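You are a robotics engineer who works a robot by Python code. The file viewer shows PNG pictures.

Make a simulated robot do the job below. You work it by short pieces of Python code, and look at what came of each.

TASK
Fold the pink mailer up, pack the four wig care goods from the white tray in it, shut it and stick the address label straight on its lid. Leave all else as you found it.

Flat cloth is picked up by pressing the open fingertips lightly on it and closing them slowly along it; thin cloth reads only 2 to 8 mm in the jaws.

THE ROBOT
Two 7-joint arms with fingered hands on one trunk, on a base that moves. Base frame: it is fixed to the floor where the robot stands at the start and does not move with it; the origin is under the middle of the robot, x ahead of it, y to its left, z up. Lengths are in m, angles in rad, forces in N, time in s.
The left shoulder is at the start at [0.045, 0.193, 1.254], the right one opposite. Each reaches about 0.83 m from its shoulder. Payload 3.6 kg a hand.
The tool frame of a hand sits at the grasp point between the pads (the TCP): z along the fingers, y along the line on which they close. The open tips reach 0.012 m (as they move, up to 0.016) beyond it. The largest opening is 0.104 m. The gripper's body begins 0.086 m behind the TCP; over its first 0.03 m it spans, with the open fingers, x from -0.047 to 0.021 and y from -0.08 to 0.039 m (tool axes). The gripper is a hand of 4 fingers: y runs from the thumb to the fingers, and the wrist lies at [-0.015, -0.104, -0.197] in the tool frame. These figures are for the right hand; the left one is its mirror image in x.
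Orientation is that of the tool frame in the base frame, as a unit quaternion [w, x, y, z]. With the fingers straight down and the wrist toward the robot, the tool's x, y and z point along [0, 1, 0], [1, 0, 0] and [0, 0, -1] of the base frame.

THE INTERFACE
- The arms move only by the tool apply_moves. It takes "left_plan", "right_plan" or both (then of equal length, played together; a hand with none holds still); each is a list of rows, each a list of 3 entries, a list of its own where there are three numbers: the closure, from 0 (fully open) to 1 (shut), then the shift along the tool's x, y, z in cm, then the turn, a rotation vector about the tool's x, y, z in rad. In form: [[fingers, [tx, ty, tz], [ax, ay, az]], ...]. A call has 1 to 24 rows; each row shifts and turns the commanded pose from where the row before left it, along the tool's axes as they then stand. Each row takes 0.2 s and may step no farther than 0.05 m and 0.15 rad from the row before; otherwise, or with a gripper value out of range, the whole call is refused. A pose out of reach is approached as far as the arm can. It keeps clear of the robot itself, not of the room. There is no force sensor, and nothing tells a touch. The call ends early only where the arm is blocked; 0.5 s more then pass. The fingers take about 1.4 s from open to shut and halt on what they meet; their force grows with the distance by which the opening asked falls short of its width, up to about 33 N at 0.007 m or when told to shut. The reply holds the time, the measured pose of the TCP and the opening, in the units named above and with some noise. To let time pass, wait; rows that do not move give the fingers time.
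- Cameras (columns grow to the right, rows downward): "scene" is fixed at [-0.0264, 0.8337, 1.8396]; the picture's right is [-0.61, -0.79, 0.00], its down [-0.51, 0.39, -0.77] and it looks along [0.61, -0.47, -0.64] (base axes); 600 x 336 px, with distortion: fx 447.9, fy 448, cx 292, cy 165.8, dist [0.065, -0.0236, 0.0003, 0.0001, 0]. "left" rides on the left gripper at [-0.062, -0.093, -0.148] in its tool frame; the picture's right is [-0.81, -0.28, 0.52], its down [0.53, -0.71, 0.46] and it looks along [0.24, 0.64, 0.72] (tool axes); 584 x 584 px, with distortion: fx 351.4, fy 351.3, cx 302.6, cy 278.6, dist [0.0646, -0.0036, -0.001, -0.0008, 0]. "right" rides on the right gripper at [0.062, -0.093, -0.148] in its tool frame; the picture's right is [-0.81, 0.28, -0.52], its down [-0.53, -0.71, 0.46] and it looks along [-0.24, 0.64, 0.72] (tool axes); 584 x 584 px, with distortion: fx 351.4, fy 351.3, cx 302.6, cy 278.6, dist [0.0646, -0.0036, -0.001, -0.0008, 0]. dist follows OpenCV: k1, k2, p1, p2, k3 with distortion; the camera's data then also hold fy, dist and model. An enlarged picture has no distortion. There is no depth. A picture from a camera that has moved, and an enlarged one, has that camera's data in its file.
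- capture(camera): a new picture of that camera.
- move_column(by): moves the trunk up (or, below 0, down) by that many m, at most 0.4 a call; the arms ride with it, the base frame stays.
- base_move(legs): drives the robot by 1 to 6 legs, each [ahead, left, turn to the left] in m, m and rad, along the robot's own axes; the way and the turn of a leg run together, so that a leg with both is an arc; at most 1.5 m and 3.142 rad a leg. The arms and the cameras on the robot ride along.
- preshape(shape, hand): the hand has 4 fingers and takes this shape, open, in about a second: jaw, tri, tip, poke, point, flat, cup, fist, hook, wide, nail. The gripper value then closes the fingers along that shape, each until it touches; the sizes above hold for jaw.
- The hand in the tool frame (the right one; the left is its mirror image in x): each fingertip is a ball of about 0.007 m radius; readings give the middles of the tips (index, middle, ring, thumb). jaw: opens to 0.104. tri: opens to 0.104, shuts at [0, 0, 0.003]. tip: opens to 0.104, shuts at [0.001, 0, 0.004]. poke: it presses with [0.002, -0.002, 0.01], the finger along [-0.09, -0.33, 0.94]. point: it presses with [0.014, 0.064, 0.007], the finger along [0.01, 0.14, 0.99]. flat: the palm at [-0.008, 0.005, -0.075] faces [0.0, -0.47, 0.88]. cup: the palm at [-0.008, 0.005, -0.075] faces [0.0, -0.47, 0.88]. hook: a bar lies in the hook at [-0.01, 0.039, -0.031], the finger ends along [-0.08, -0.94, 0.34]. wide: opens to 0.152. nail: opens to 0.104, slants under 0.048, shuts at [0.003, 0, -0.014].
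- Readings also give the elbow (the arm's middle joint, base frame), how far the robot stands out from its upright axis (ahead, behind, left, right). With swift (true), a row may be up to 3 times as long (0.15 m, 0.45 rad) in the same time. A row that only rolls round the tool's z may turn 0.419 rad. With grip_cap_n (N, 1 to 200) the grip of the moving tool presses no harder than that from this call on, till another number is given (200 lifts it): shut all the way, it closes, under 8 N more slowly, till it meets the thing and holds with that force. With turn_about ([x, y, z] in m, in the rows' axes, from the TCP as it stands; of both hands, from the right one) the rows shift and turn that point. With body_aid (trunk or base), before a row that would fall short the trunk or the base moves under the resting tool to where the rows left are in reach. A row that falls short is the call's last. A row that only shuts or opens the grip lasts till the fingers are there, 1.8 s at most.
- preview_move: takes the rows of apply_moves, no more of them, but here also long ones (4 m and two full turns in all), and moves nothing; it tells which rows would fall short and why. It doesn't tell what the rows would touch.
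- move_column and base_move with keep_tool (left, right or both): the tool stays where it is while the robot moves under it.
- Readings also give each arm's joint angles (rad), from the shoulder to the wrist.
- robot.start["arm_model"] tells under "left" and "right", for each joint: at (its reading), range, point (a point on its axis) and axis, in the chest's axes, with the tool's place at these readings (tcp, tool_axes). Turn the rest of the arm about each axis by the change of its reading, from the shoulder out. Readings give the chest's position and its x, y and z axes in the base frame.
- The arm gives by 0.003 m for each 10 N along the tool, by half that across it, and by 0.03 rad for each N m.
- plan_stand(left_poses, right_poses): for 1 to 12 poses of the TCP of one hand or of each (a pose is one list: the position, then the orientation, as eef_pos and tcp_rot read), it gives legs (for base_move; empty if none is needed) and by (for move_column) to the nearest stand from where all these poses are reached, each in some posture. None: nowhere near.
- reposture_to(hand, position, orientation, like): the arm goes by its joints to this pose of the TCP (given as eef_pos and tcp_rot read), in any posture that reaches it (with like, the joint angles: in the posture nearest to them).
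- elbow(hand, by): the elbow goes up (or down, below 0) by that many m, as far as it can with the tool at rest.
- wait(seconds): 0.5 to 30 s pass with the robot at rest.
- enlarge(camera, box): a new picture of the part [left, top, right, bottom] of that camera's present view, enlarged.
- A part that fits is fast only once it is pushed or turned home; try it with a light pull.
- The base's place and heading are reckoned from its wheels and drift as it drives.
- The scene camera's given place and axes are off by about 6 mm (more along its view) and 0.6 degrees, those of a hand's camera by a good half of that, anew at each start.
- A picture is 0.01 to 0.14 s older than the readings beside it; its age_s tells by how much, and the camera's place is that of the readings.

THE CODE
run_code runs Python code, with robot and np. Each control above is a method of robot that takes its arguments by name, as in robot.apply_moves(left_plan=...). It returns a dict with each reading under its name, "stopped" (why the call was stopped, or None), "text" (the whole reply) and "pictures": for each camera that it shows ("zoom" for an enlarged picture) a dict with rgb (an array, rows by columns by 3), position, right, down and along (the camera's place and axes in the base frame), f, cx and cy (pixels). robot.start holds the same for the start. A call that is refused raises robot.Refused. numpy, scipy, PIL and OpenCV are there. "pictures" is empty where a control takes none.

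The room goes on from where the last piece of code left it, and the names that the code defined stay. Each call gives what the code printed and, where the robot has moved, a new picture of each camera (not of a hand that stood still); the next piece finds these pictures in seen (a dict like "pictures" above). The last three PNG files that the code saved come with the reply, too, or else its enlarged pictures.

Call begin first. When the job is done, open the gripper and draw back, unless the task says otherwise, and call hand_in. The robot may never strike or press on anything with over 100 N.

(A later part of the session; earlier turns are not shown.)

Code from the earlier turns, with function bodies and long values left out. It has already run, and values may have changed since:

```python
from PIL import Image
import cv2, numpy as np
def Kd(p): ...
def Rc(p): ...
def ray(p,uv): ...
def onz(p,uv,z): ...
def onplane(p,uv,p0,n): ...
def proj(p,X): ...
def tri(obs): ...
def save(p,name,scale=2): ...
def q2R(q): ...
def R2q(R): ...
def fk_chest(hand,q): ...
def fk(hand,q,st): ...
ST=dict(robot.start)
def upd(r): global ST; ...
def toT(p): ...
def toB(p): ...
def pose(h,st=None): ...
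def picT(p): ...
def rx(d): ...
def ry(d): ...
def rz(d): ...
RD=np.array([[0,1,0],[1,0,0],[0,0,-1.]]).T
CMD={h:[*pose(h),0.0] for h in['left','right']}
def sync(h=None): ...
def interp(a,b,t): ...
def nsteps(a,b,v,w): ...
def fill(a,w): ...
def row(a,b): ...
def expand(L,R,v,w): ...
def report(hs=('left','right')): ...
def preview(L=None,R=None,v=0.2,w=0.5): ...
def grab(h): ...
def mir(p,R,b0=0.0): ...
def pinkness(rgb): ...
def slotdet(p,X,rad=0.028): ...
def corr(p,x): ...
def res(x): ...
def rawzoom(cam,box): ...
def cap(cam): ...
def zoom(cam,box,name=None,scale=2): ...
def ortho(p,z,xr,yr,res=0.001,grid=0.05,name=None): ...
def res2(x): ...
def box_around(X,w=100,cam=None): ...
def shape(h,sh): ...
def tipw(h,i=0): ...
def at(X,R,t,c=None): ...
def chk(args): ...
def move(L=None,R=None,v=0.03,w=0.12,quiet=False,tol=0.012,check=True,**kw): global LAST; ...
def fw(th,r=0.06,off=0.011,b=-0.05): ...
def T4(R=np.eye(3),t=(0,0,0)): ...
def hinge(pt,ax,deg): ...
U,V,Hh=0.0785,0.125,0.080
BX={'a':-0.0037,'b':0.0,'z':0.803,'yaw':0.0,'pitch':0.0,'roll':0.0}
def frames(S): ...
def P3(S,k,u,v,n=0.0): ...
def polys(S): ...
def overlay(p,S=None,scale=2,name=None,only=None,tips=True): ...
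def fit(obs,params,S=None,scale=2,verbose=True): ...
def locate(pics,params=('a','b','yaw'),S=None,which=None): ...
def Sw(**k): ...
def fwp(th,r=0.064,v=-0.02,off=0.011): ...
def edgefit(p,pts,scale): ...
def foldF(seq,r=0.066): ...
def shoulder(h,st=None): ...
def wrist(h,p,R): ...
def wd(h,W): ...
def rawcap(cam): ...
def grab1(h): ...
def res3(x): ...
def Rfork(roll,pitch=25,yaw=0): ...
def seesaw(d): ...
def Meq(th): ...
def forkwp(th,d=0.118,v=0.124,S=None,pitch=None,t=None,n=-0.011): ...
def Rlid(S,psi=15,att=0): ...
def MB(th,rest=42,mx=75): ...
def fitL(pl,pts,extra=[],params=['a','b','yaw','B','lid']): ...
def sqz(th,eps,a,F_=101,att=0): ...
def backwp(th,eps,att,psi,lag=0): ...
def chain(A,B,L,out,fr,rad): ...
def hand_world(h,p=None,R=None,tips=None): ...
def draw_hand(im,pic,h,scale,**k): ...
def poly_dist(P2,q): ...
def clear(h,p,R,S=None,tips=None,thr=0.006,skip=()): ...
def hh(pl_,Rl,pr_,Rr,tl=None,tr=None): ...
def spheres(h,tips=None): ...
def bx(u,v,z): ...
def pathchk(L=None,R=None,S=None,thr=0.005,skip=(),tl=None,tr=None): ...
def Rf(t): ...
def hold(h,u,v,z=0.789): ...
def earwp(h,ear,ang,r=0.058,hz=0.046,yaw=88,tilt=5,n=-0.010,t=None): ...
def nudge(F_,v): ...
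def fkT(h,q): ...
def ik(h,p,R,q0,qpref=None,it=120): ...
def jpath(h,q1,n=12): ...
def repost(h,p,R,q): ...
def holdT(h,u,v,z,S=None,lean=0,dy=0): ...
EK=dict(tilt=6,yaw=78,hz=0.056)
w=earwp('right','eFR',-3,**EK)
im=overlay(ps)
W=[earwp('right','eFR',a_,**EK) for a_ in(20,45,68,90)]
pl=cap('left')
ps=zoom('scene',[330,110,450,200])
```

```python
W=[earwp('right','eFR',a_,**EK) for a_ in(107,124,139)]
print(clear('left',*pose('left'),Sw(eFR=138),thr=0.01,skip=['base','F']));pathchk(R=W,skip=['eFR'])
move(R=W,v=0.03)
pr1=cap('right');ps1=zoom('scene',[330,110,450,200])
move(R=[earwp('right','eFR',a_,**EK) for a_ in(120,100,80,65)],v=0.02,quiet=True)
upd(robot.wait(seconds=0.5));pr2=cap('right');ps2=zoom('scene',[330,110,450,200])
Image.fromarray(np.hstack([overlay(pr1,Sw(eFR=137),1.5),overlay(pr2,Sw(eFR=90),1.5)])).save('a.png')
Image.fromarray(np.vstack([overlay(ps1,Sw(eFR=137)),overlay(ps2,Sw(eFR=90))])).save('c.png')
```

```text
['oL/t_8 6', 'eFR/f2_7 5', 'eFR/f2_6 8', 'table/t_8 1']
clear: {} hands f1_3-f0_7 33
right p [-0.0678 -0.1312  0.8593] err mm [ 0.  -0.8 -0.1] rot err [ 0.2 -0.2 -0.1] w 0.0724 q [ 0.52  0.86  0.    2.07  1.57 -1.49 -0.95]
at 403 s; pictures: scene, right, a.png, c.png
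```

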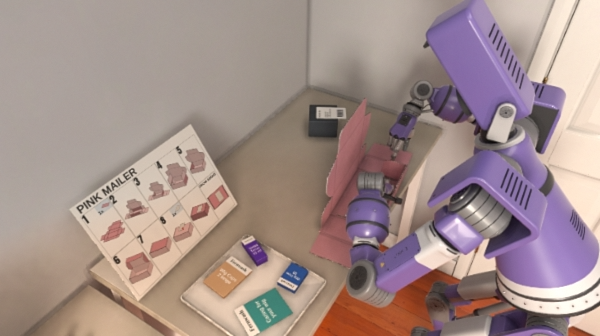

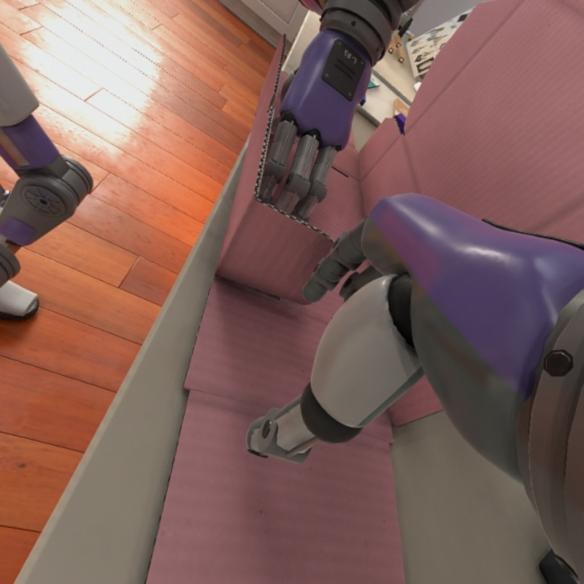

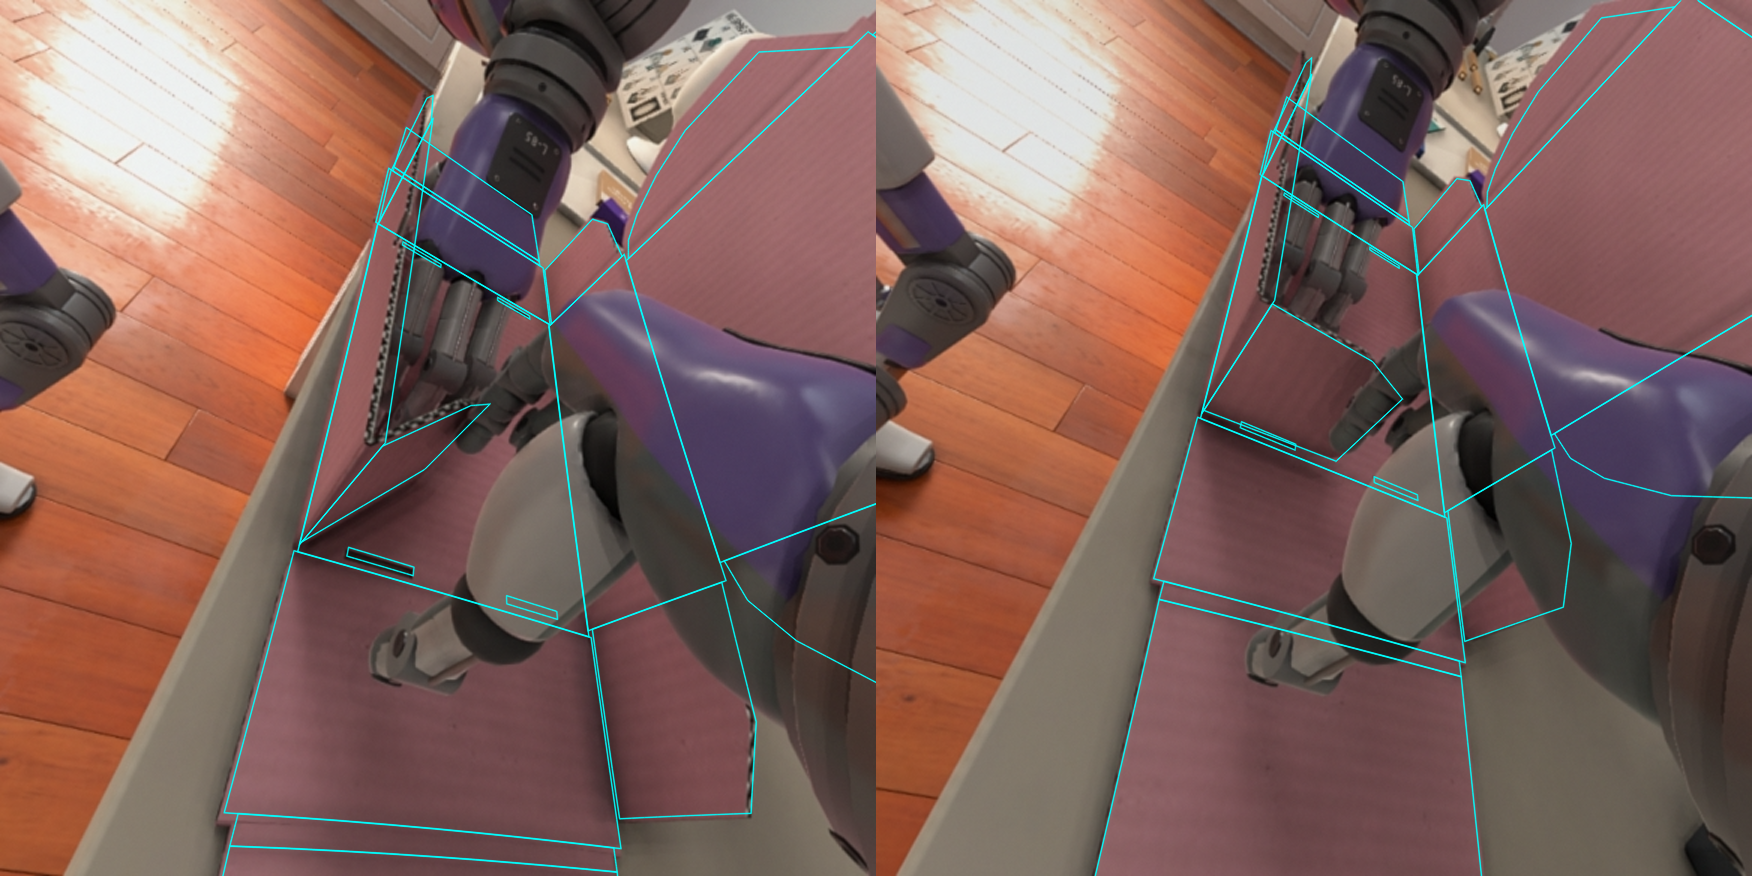

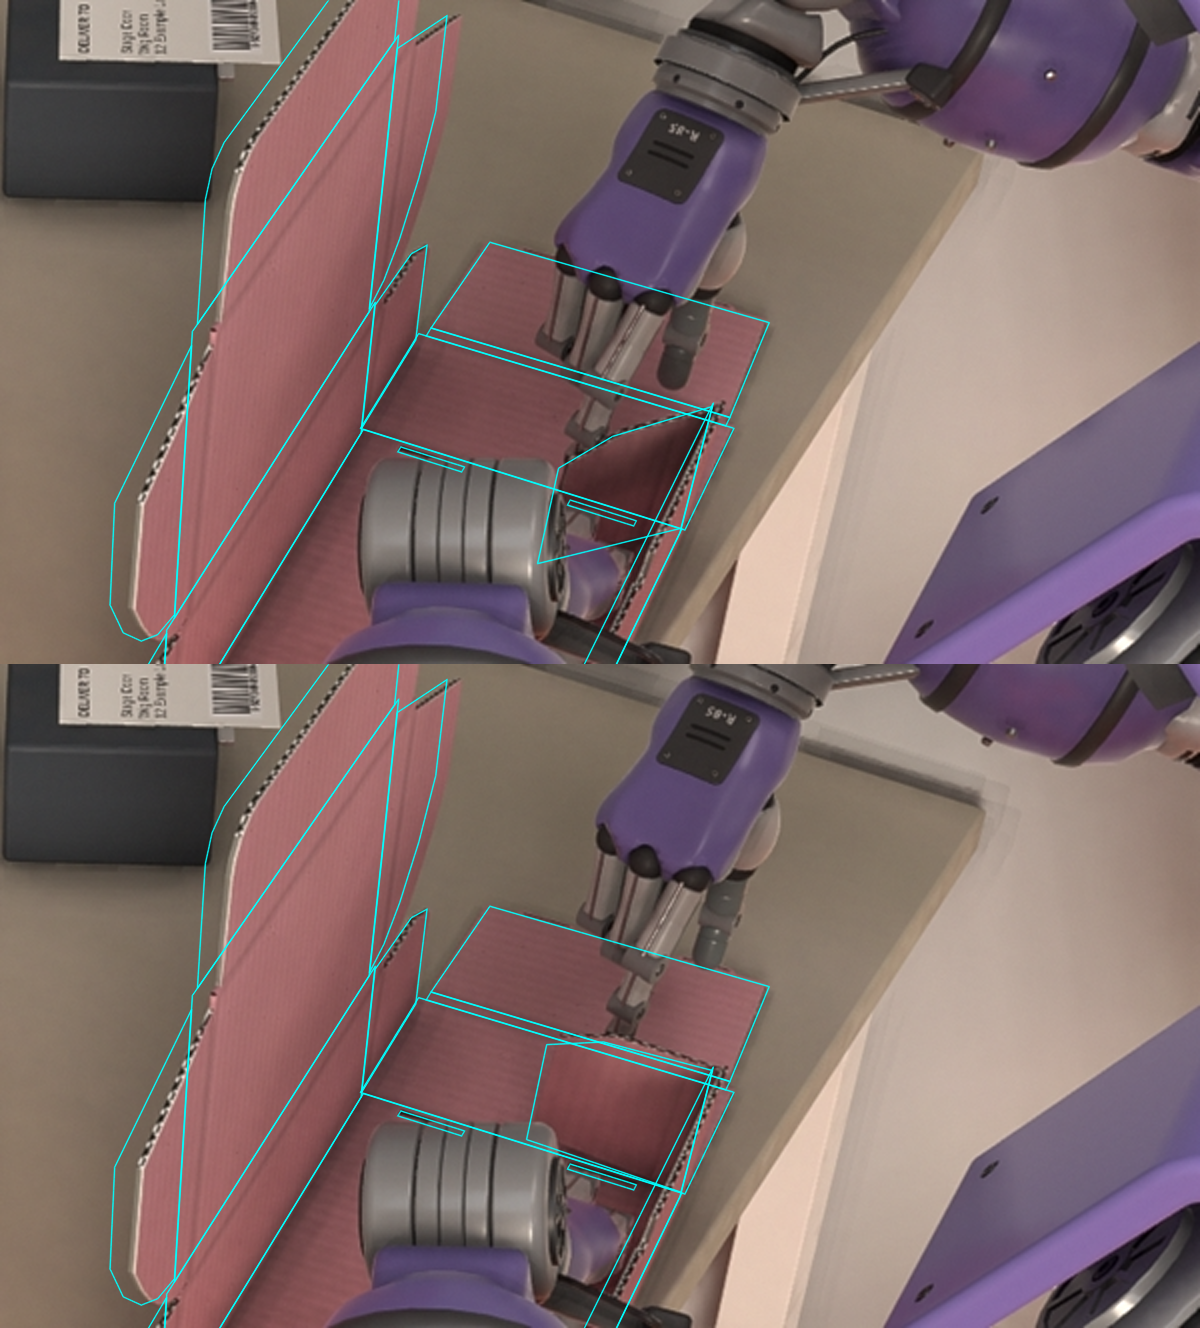

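```python
BX.update(eFR=89,F=85,lid=2)
move(L=[holdT('left',-0.0615,0.03,0.818,lean=2),holdT('left',-0.055,-0.008,0.818,lean=1)],v=0.015,quiet=True)
move(L=holdT('left',-0.055,-0.008,0.801,lean=1),v=0.008)
EK=dict(tilt=8,yaw=80,hz=0.054)
w=earwp('right','eBR',-14,**EK)
W=[(CMD['right'][0]+[0.0,-0.07,0.01],None),(w[0]+[-0.04,-0.045,0.0],w[1]),(w[0]+[0,-0.045,0.0],w[1]),w]
pathchk(R=W);wd('right',W);move(R=W)
W=[earwp('right','eBR',a_,**EK) for a_ in(0,22,45,68,90)]
pathchk(R=W,skip=['eBR'],thr=0.015);pathchk(R=W,skip=['eBR'],S=Sw(B=95),thr=0.015)
pl=cap('left');ps=zoom('scene',[330,110,450,200]);overlay(pl,name='a.png',scale=1.5);overlay(ps,name='c.png')
```

```text
left p [-0.0837 -0.014   0.7938] err mm [ 0.8 -1.   6.4] rot err [-0.6 -0.5  0. ] w 0.1518 q [ 1.07  0.32 -1.08  1.94  0.86 -1.26 -0.24]
clear: {} hands f1_5-f0_7 59
Traceback (most recent call last):
  File "code77", line 8, in <module>
    pathchk(R=W);wd('right',W);move(R=W)
                 ~~^^^^^^^^^^^
  File "code39", line 8, in wd
    for w in W: x=wrist(h,w[0],w[1]);print(h,'wrist',np.round(x,3),'dist',round(np.linalg.norm(x-shoulder(h)),3))
                  ~~~~~^^^^^^^^^^^^^
  File "code39", line 6, in wrist
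    def wrist(h,p,R): return np.array(p)+R@np.array([0.015 if h=='left' else -0.015,-0.1045,-0.197])
                                         ~^~~~~~~~~~~~~~~~~~~~~~~~~~~~~~~~~~~~~~~~~~~~~~~~~~~~~~~~~~
ValueError: matmul: Input operand 0 does not have enough dimensions (has 0, gufunc core with signature (n?,k),(k,m?)->(n?,m?) requires 1)
at 406 s; pictures: scene, left
```

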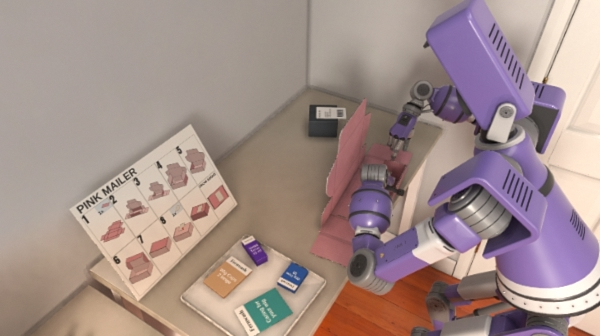

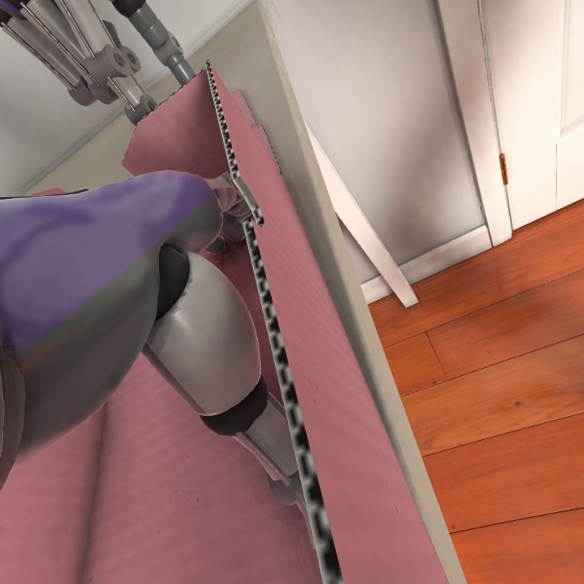

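```python
def wd(h,W):
    c=list(CMD[h]);o=[]
    for w in W: c=fill(c,w);x=wrist(h,c[0],c[1]);o.append('%s %.3f'%(np.round(x,2),np.linalg.norm(x-shoulder(h))))
    print(h,'wrist/dist',o)
wd('right',W);move(R=W)
W=[earwp('right','eBR',a_,**EK) for a_ in(0,22,45,68,90)]
pathchk(R=W,skip=['eBR'],thr=0.015);pathchk(R=W,skip=['eBR'],S=Sw(B=95),thr=0.015)
pl=cap('left');ps=zoom('scene',[330,110,450,200]);overlay(cap('right'),name='a.png',scale=1.5);overlay(ps,name='c.png');print(toT(ST['right_elbow']),ST['stands out'])
```

```text
right wrist/dist ['[-0.06 -0.4   1.05] 0.438', '[ 0.04 -0.39  1.03] 0.514', '[ 0.08 -0.39  1.03] 0.546', '[ 0.08 -0.34  1.03] 0.524']
right p [ 0.079  -0.2108  0.8541] err mm [ 1.4  0.3 -0.1] rot err [-0.  -0.  -0.3] w 0.0747 q [ 1.14  0.73 -0.26  1.23  1.55 -1.69 -1.38]
clear: {'r:dR': (5.0, 'f2_1', '6/9')} hands f2_5-f0_7 54
clear: {'r:dR': (-3.0, 'f2_1', '7/9')} hands f2_5-f0_7 54
[-0.2041 -0.3061  0.9941] [0.564, 0.26, 0.332, 0.51]
at 409 s; pictures: scene, right, a.png, c.png
```

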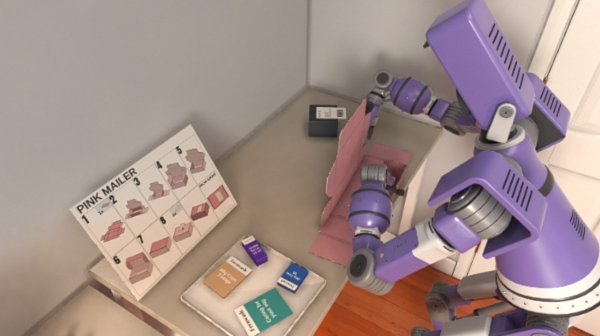

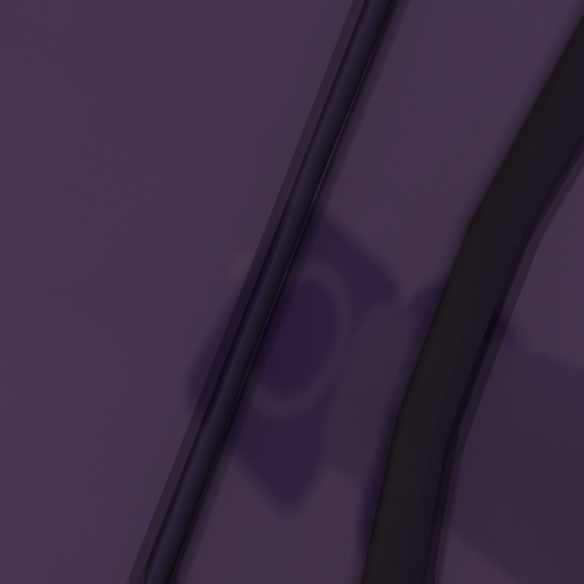

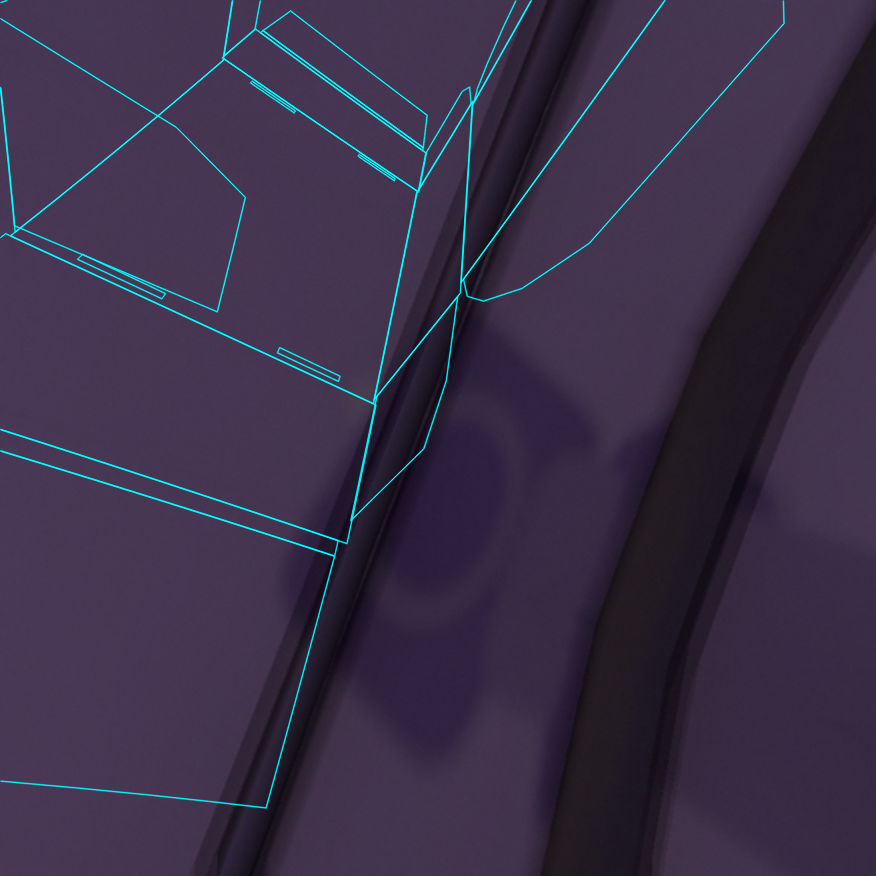

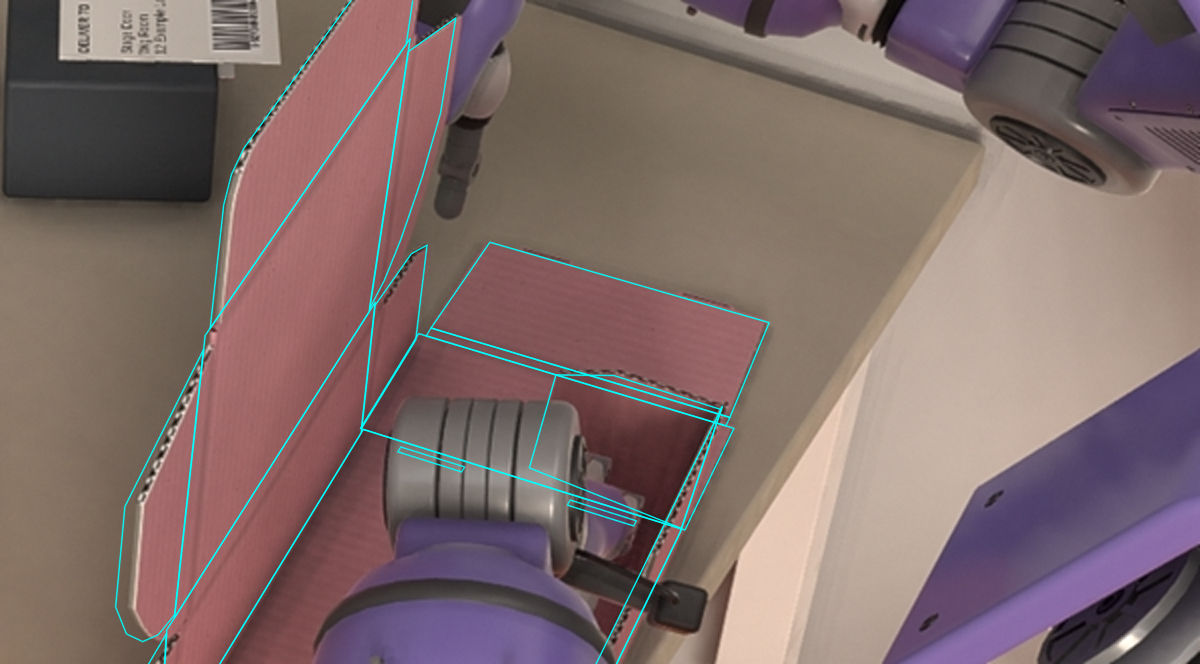

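```python
def EB(h,ear,a_,**k):
    kk=dict(tilt=8,yaw=np.interp(a_,[0,45],[78,56]),hz=0.054,r=0.060);kk.update(k);return earwp(h,ear,a_,**kk)
W=[EB('right','eBR',a_) for a_ in(0,22,45,68,90)]
W2=[EB('right','eBR',a_) for a_ in(107,124,139)]
pathchk(R=W+W2,skip=['eBR'],thr=0.015);pathchk(R=W+W2,skip=['eBR'],S=Sw(B=94),thr=0.015)
for a_ in(0,45,90,139): print(a_,clear('right',*EB('right','eBR',a_)[:2],Sw(eBR=a_),thr=0.01))
move(R=W,v=0.03,w=0.15)
pl=cap('left');ps=zoom('scene',[330,110,450,200])
overlay(pl,Sw(eBR=90),name='a.png',scale=1.5);overlay(ps,Sw(eBR=90),name='c.png')
```

```text
clear: {'r:dR': (13.0, 'f0_2', '1/12')} hands f2_3-f0_7 34
clear: {'r:dR': (8.0, 'f2_1', '12/12'), 'r:lid': (8.0, 'f2_1', '12/12')} hands f2_3-f0_7 34
0 ['eBR/f0_5 -2', 'eBR/f0_6 -0']
45 ['eBR/f0_5 -2', 'eBR/f0_6 -1']
90 ['eBR/f0_6 -3', 'eBR/f0_5 -2']
139 ['eBR/f0_6 -2', 'eBR/f0_7 -1']
right p [-0.0223 -0.1728  0.8557] err mm [ 3.7 -4.4  0.8] rot err [ 1.2 -0.3 -1.4] w 0.0737 q [ 0.43  0.86  0.13  2.    1.48 -1.29 -0.76]
at 411 s; pictures: scene, right, a.png, c.png
```

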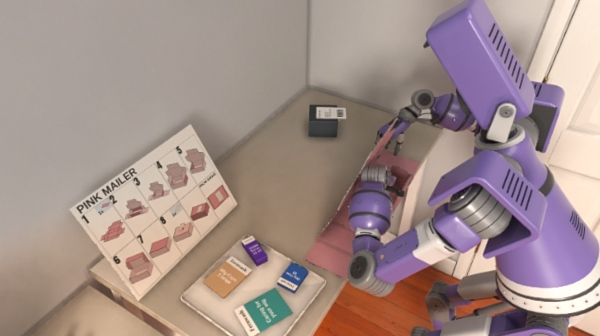

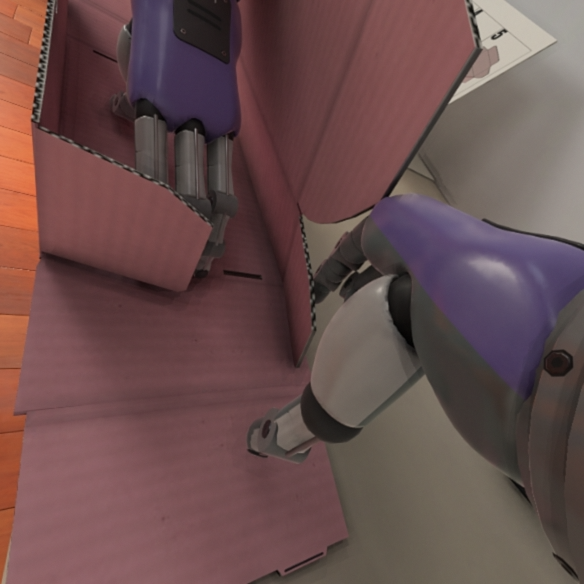

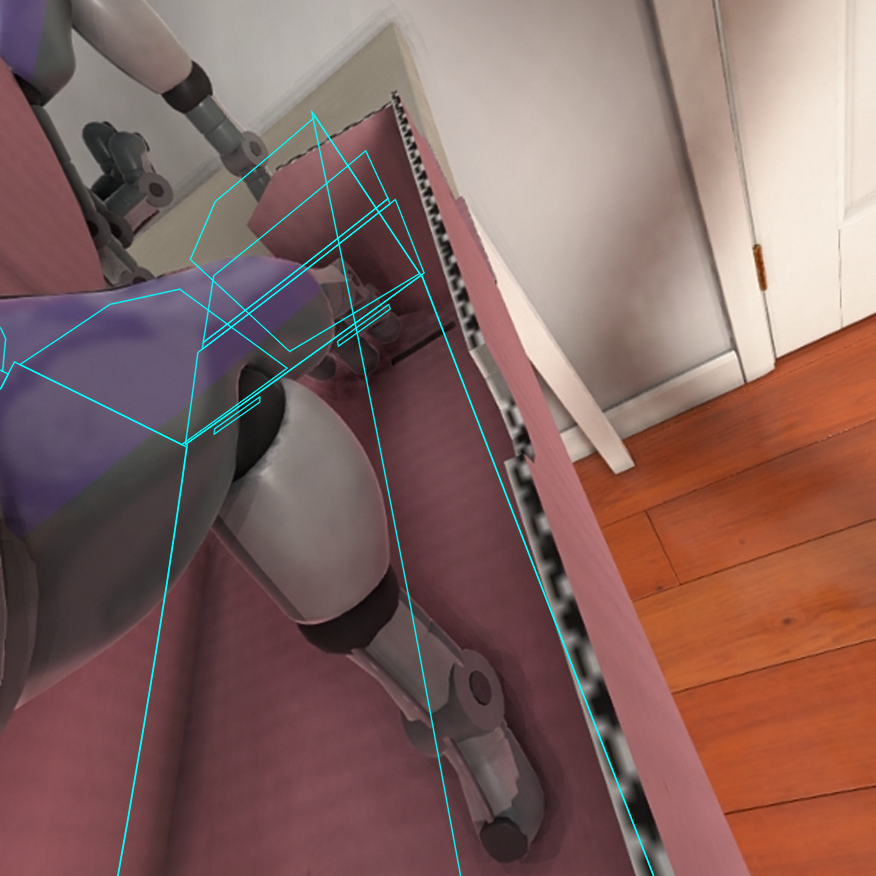

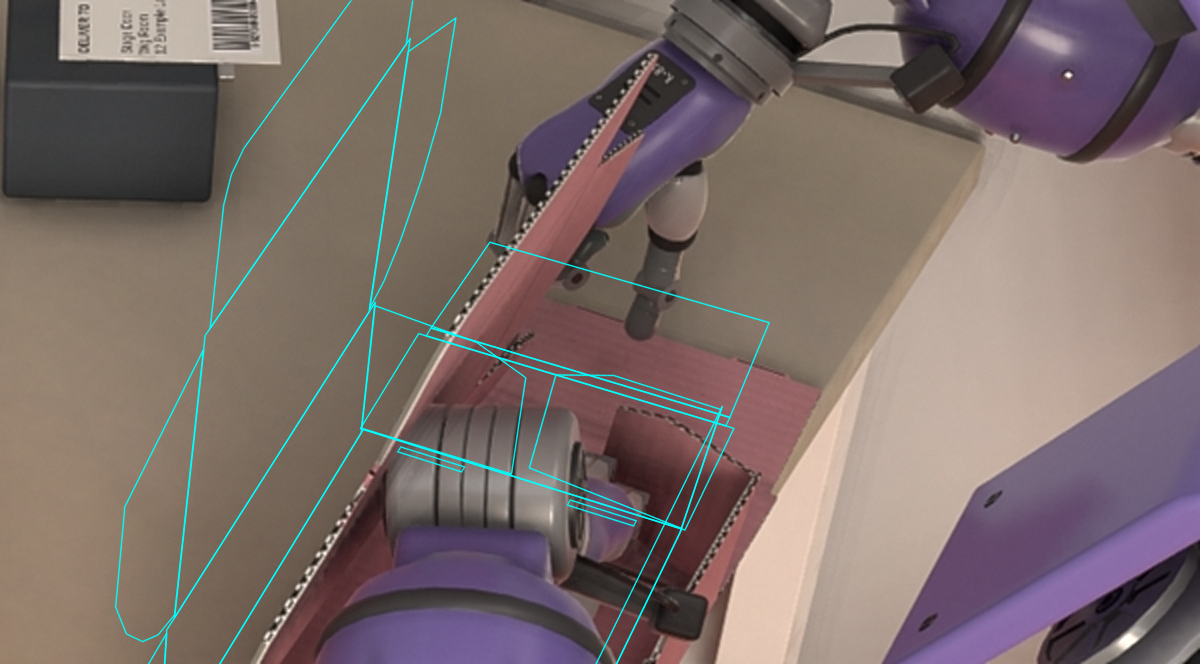

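```python
p=CMD['right'][0].copy()
move(R=[(p+[0.03,-0.02,0],None),(p+[0.06,-0.04,0],None),(p+[0.06,-0.10,0.0],None),(p+[-0.02,-0.11,0.02],None),(p+[-0.04,-0.10,0.08],None)],v=0.015)
p=CMD['left'][0].copy()
move(L=[(p+[-0.005,0,0.03],None),(p+[-0.01,0.02,0.13],None),((-0.07,0.21,0.97),rz(-62)@RD)],quiet=True)
pl=cap('left');pr=cap('right')
BX.update(a=-0.053,b=0.02,yaw=-3,B=95,eBR=5)
overlay(pl,name='a.png',scale=1.5);overlay(pr,name='b.png',scale=1.5)
```

```text
right p [-0.0661 -0.2678  0.935 ] err mm [-0.1  0.5  0.1] rot err [ 0.2 -0.  -0.1] w 0.0769 q [ 0.24  0.99  0.57  1.96  1.76 -1.52 -0.88]
at 419 s; pictures: scene, right, left, a.png, b.png
```

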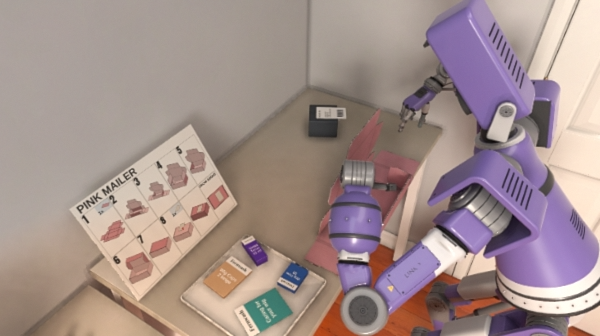

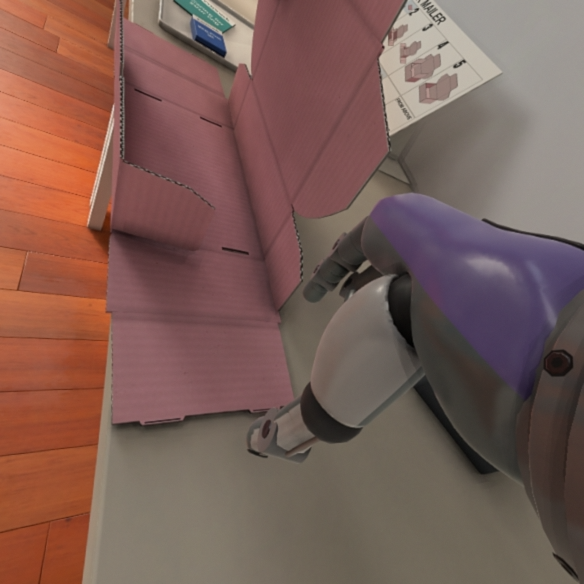

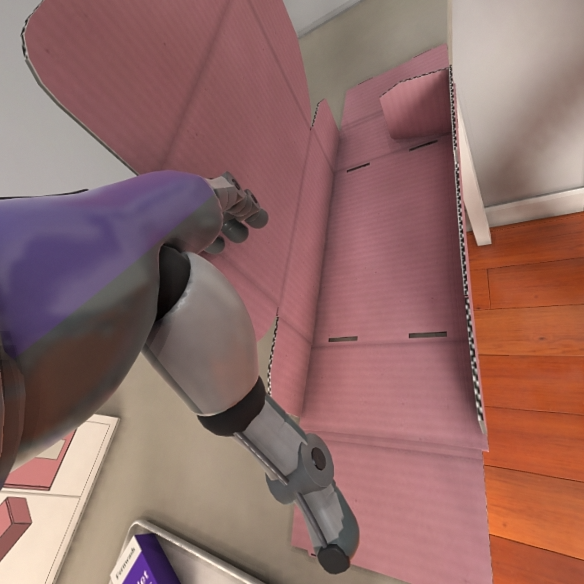

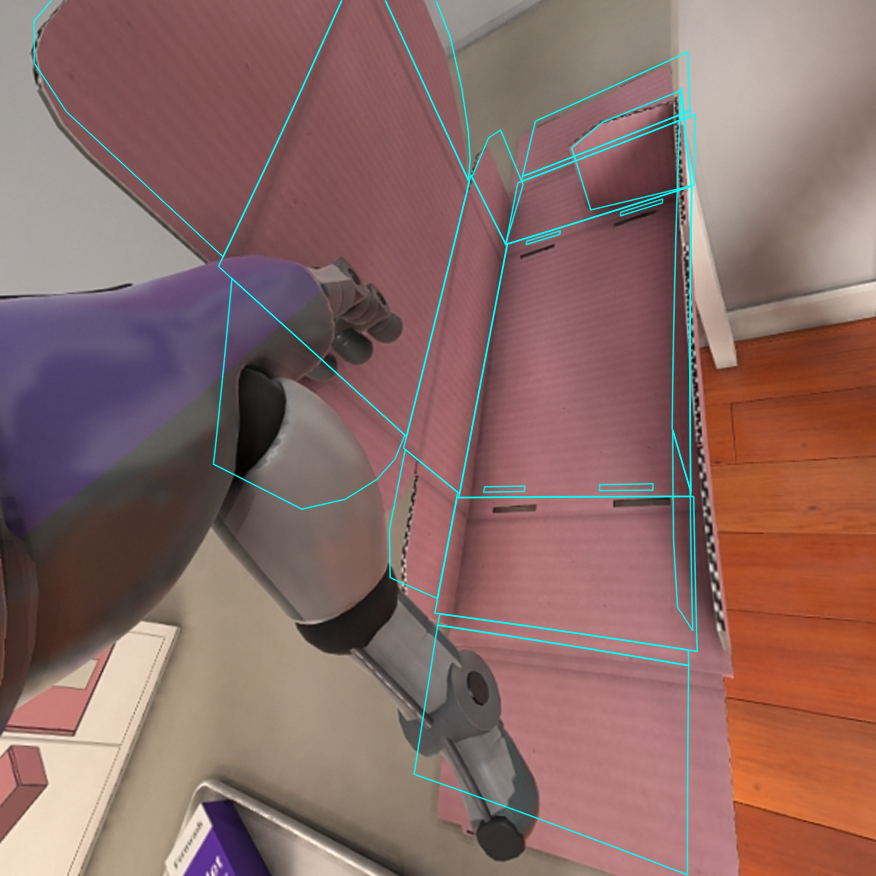

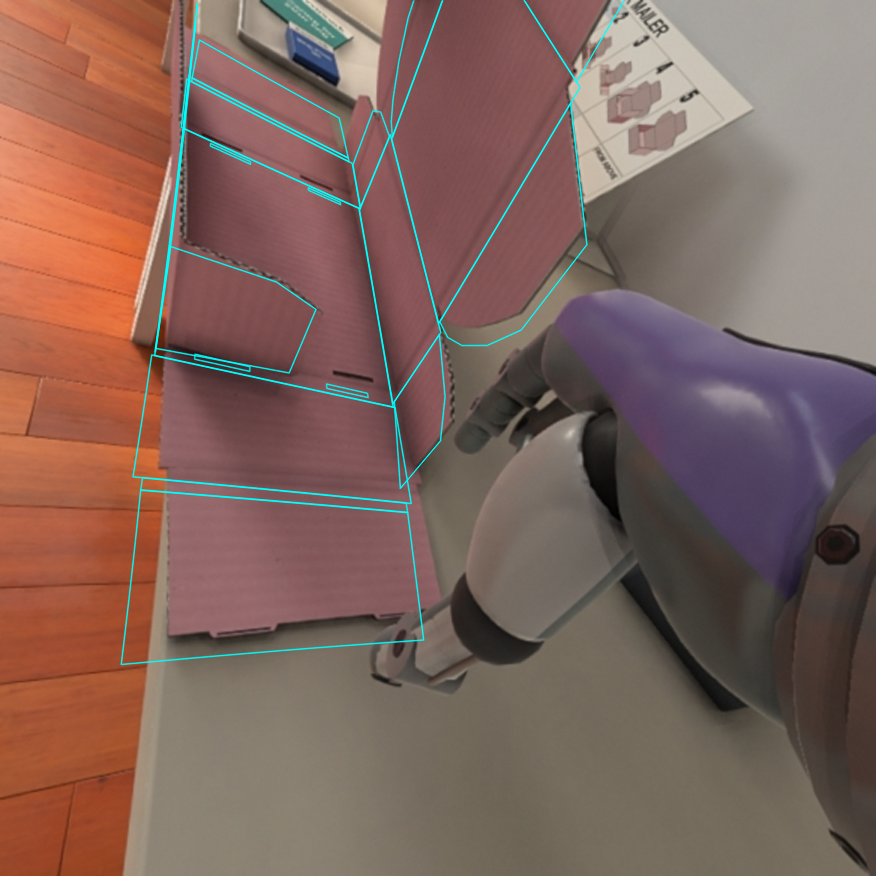

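```python
BX.update(a=-0.053,b=0.033,yaw=0.5);locate([pl,pr])
z1=zoom('right',[230,240,340,350]);z2=zoom('right',[100,180,220,300])
Image.fromarray(np.hstack([overlay(z1,scale=1.5),overlay(z2,scale=1.5)])).save('a.png')
Image.fromarray(np.hstack([cv2.resize(z1['rgb'],None,fx=1.5,fy=1.5),cv2.resize(z2['rgb'],None,fx=1.5,fy=1.5)])).save('b.png')
overlay(zoom('scene',[260,200,400,300]),name='c.png')
```

```text
{'a': np.float64(-0.0539), 'b': np.float64(0.0322), 'yaw': np.float64(0.1523)} res mm [1.9 0.8 2.7 1.2]
at 419 s; pictures: a.png, b.png, c.png
```

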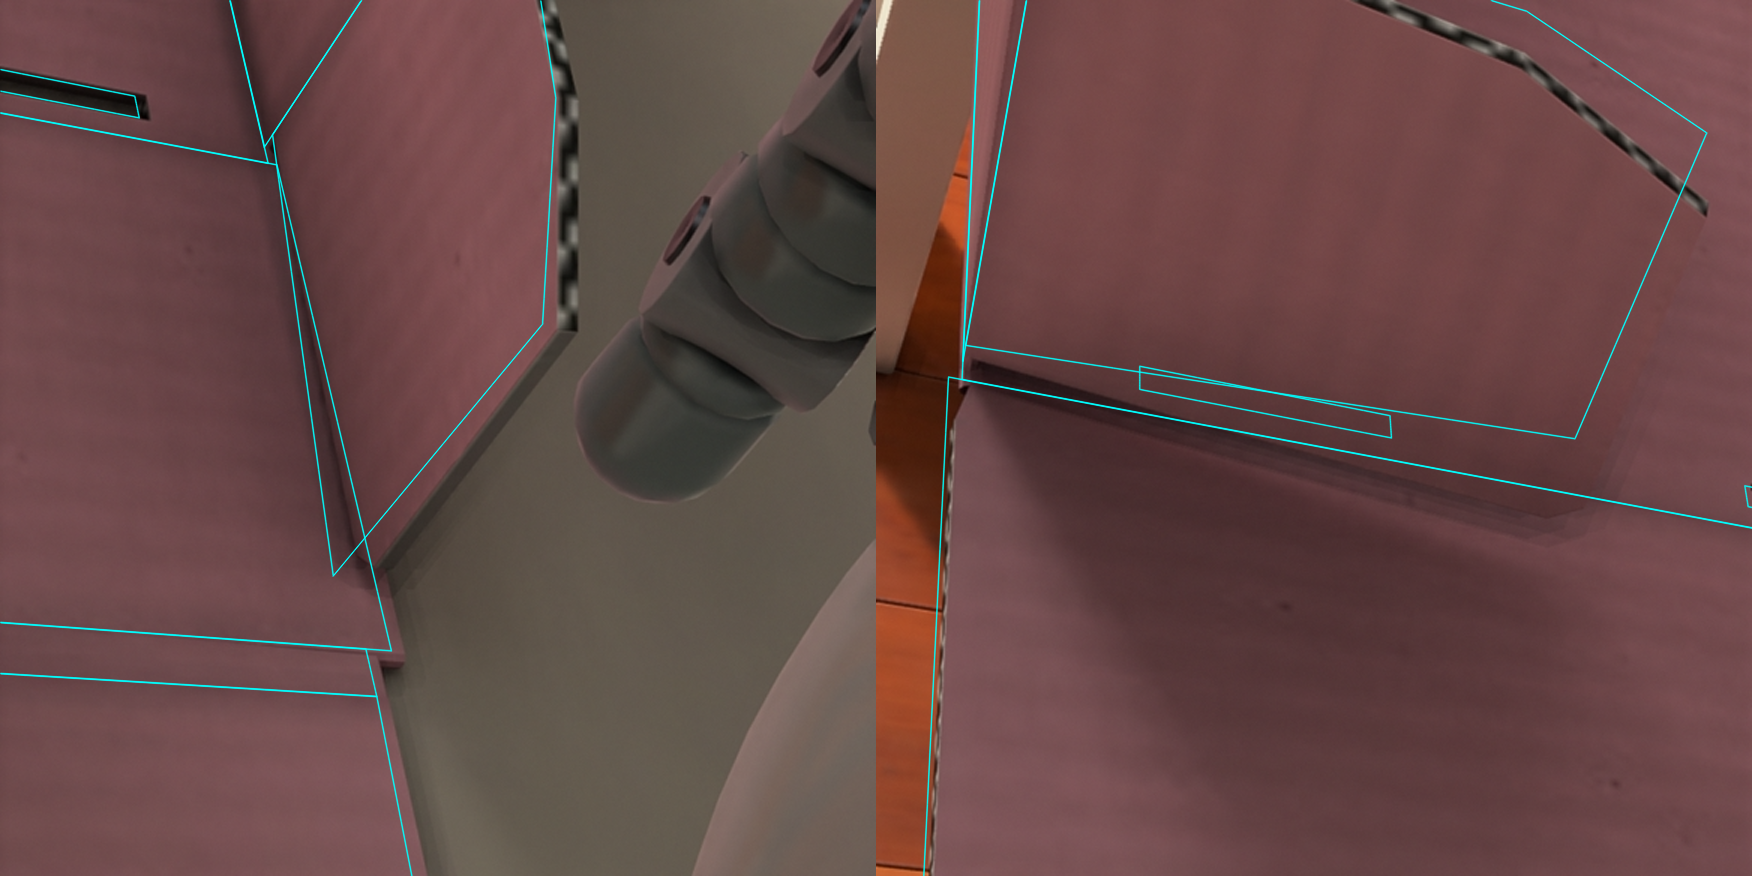

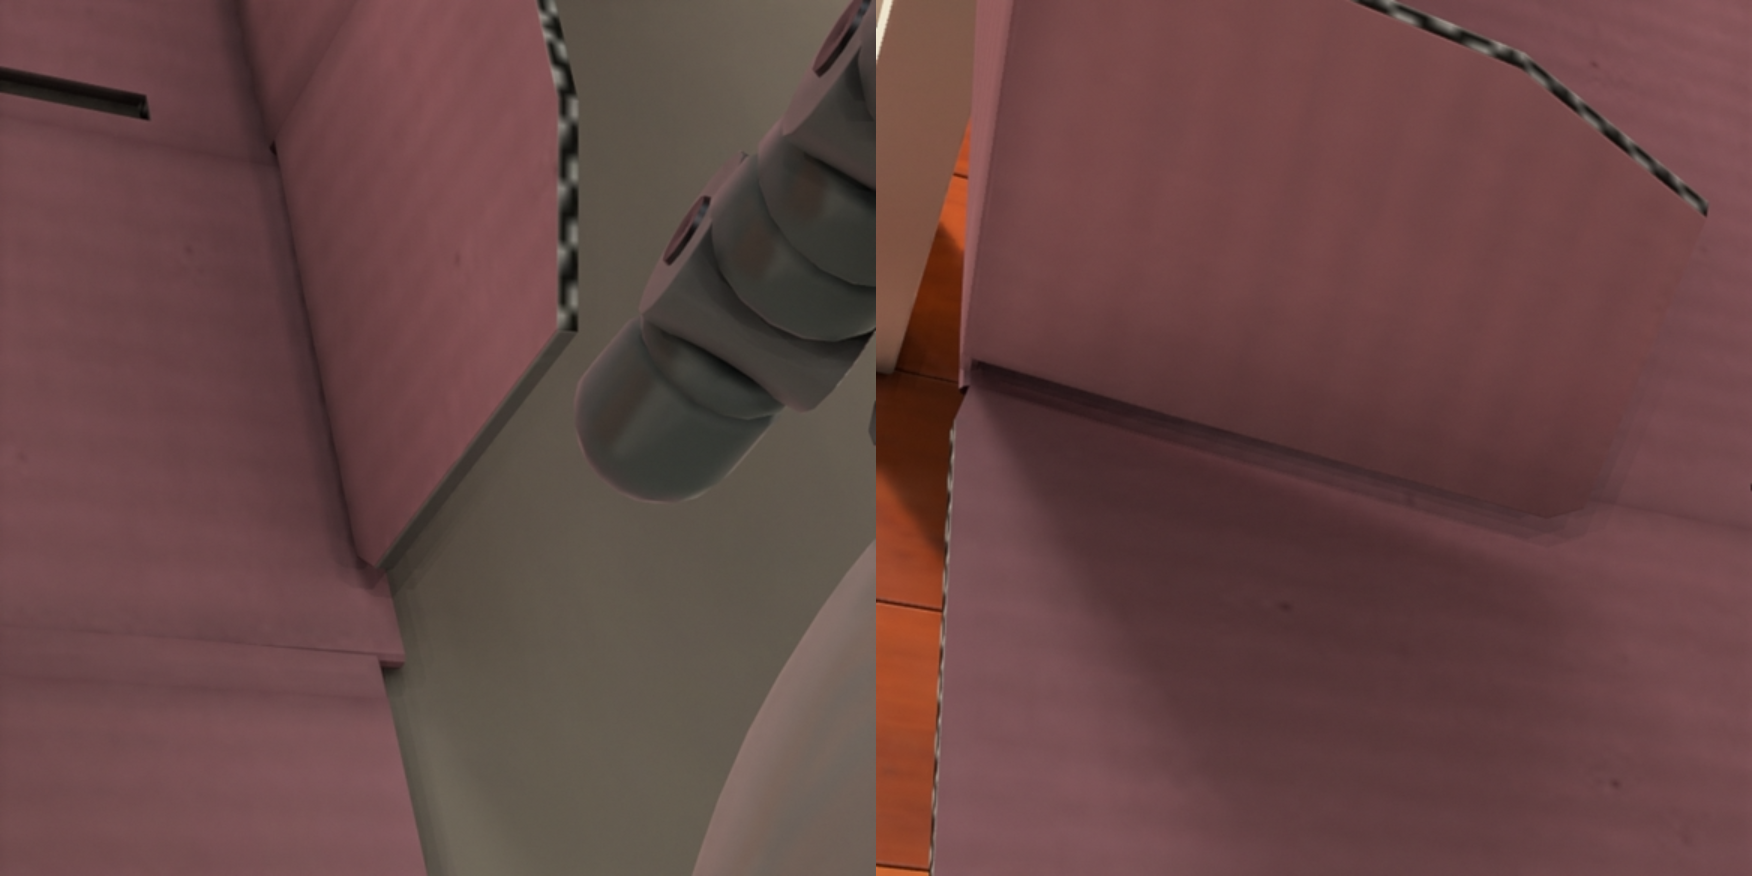

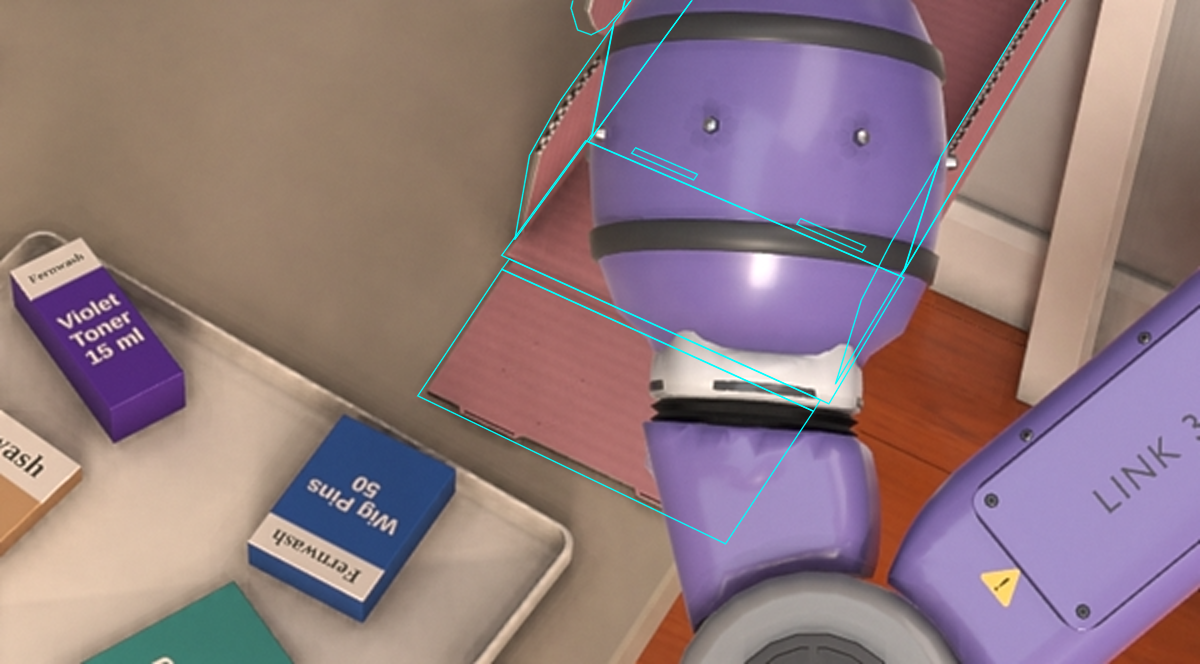

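```python
BX.update(F=88,eFR=86,B=95,eBR=0)
shape('left','jaw');move(L=(None,None,0.55),quiet=True)
def fpinch(S,v=0.05,z=0.062,tilt=0):
    X=P3(S,'F',-U-z,v,-0.0013);return at(X,rz(S['yaw'])@ry(tilt)@RD,[0,0,0.003])
S2=Sw(a=-0.015,b=-0.01,yaw=0)
w=fpinch(BX);W=[((-0.11,0.17,0.95),rz(-25)@RD),(w[0]+[0,0,0.06],w[1]),w]
wd('left',W);pathchk(L=W);print(preview(L=W+[fpinch(S2)]))
```

```text
left wrist/dist ['[-0.2   0.23  1.15] 0.177', '[-0.24  0.1   1.12] 0.227', '[-0.24  0.1   1.06] 0.245']
clear: {} hands f0_3-f0_5 286
left hand would fall short: row 1, 2, 3, 4, 5 (row 1: joint 4 at its end (1 is at the shoulder); short by 0.019 m and 0.192 rad; another posture of the arm reaches the last pose; with body_aid the robot looks for a place from which the rows are in reach)
left fingertips at the last pose, as now bent (base frame): [[0.625, 0.008, 0.863], [0.619, 0.024, 0.863], [0.614, 0.04, 0.866], [0.566, -0.008, 0.864]]
at 422 s; pictures: scene, left
```

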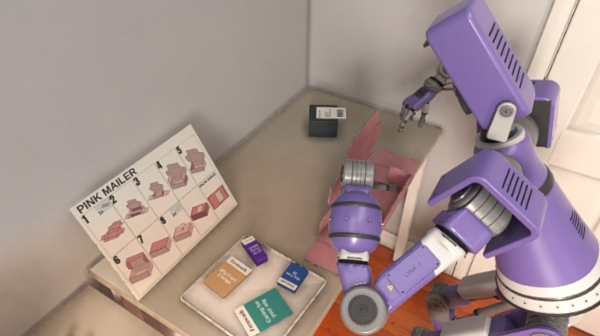

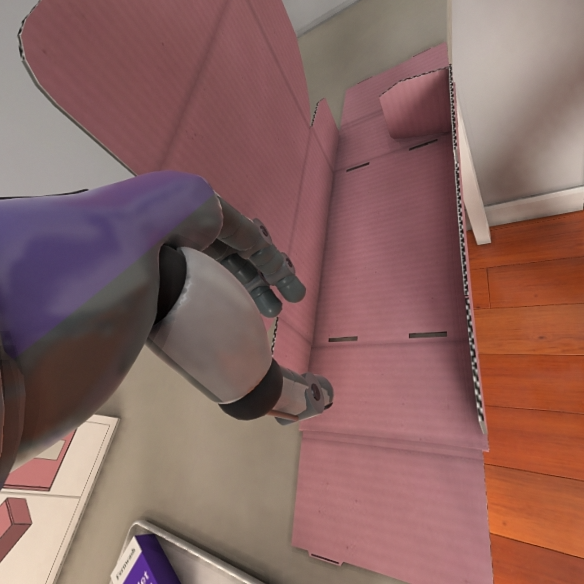

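```python
r=upd(robot.base_move(legs=[[-0.09,0,0]],keep_tool='both'));sync()
locate([cap('left')])
w=fpinch(BX);W=[((-0.11,0.15,0.94),rz(-25)@RD),(w[0]+[0,0,0.05],w[1]),w]
wd('left',W);pathchk(L=W);move(L=W)
move(L=(None,None,1.0),grip_cap_n=15);print(ST['left_fingertips'])
w2=fpinch(S2)
move(L=[(w[0]+[0,0,0.001],None),(w2[0]+[0,0,0.001],w2[1])],v=0.008)
move(L=(None,None,0.55),quiet=True)
move(L=[(w2[0]+[0,0,0.06],None),((-0.06,0.18,0.97),rz(-62)@RD,0.0)],quiet=True)
r=upd(robot.base_move(legs=[[0.09,0,0]],keep_tool='both'));sync()
BX.update(a=-0.015,b=-0.01,yaw=0);pl=cap('left');locate([pl]);overlay(pl,name='a.png',scale=1.5)
```

```text
{'a': np.float64(-0.0547), 'b': np.float64(0.0339), 'yaw': np.float64(0.6283)} res mm [0.9 0.2 0.9]
left wrist/dist ['[-0.2   0.21  1.14] 0.269', '[-0.24  0.1   1.11] 0.287', '[-0.24  0.1   1.06] 0.300']
clear: {} hands f0_3-f0_5 287
left p [-0.1379  0.0833  0.8677] err mm [-0.7  0.2  0.2] rot err [ 0.1 -0.2 -0. ] w 0.0463 q [ 1.58  0.42 -1.54  2.3   0.47 -1.87  1.7 ]
left p [-0.1381  0.0825  0.866 ] err mm [-0.9 -0.5 -1.5] rot err [ 0.1 -0.2 -0.3] w 0.0 q [ 1.58  0.42 -1.54  2.29  0.48 -1.87  1.69]
[[-0.0053, 0.0033, 0.0038], [0.0111, 0.003, 0.0038], [0.0271, 0.0017, 0.0], [0.0001, -0.0101, 0.0026]]
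left p [-0.0986  0.0407  0.8676] err mm [-1.6  0.7 -0.9] rot err [0.3 0.  0.1] w 0.0 q [ 1.62  0.29 -1.51  2.08  0.51 -1.79  1.62]
too few 1
at 440 s; pictures: scene, left, a.png
```

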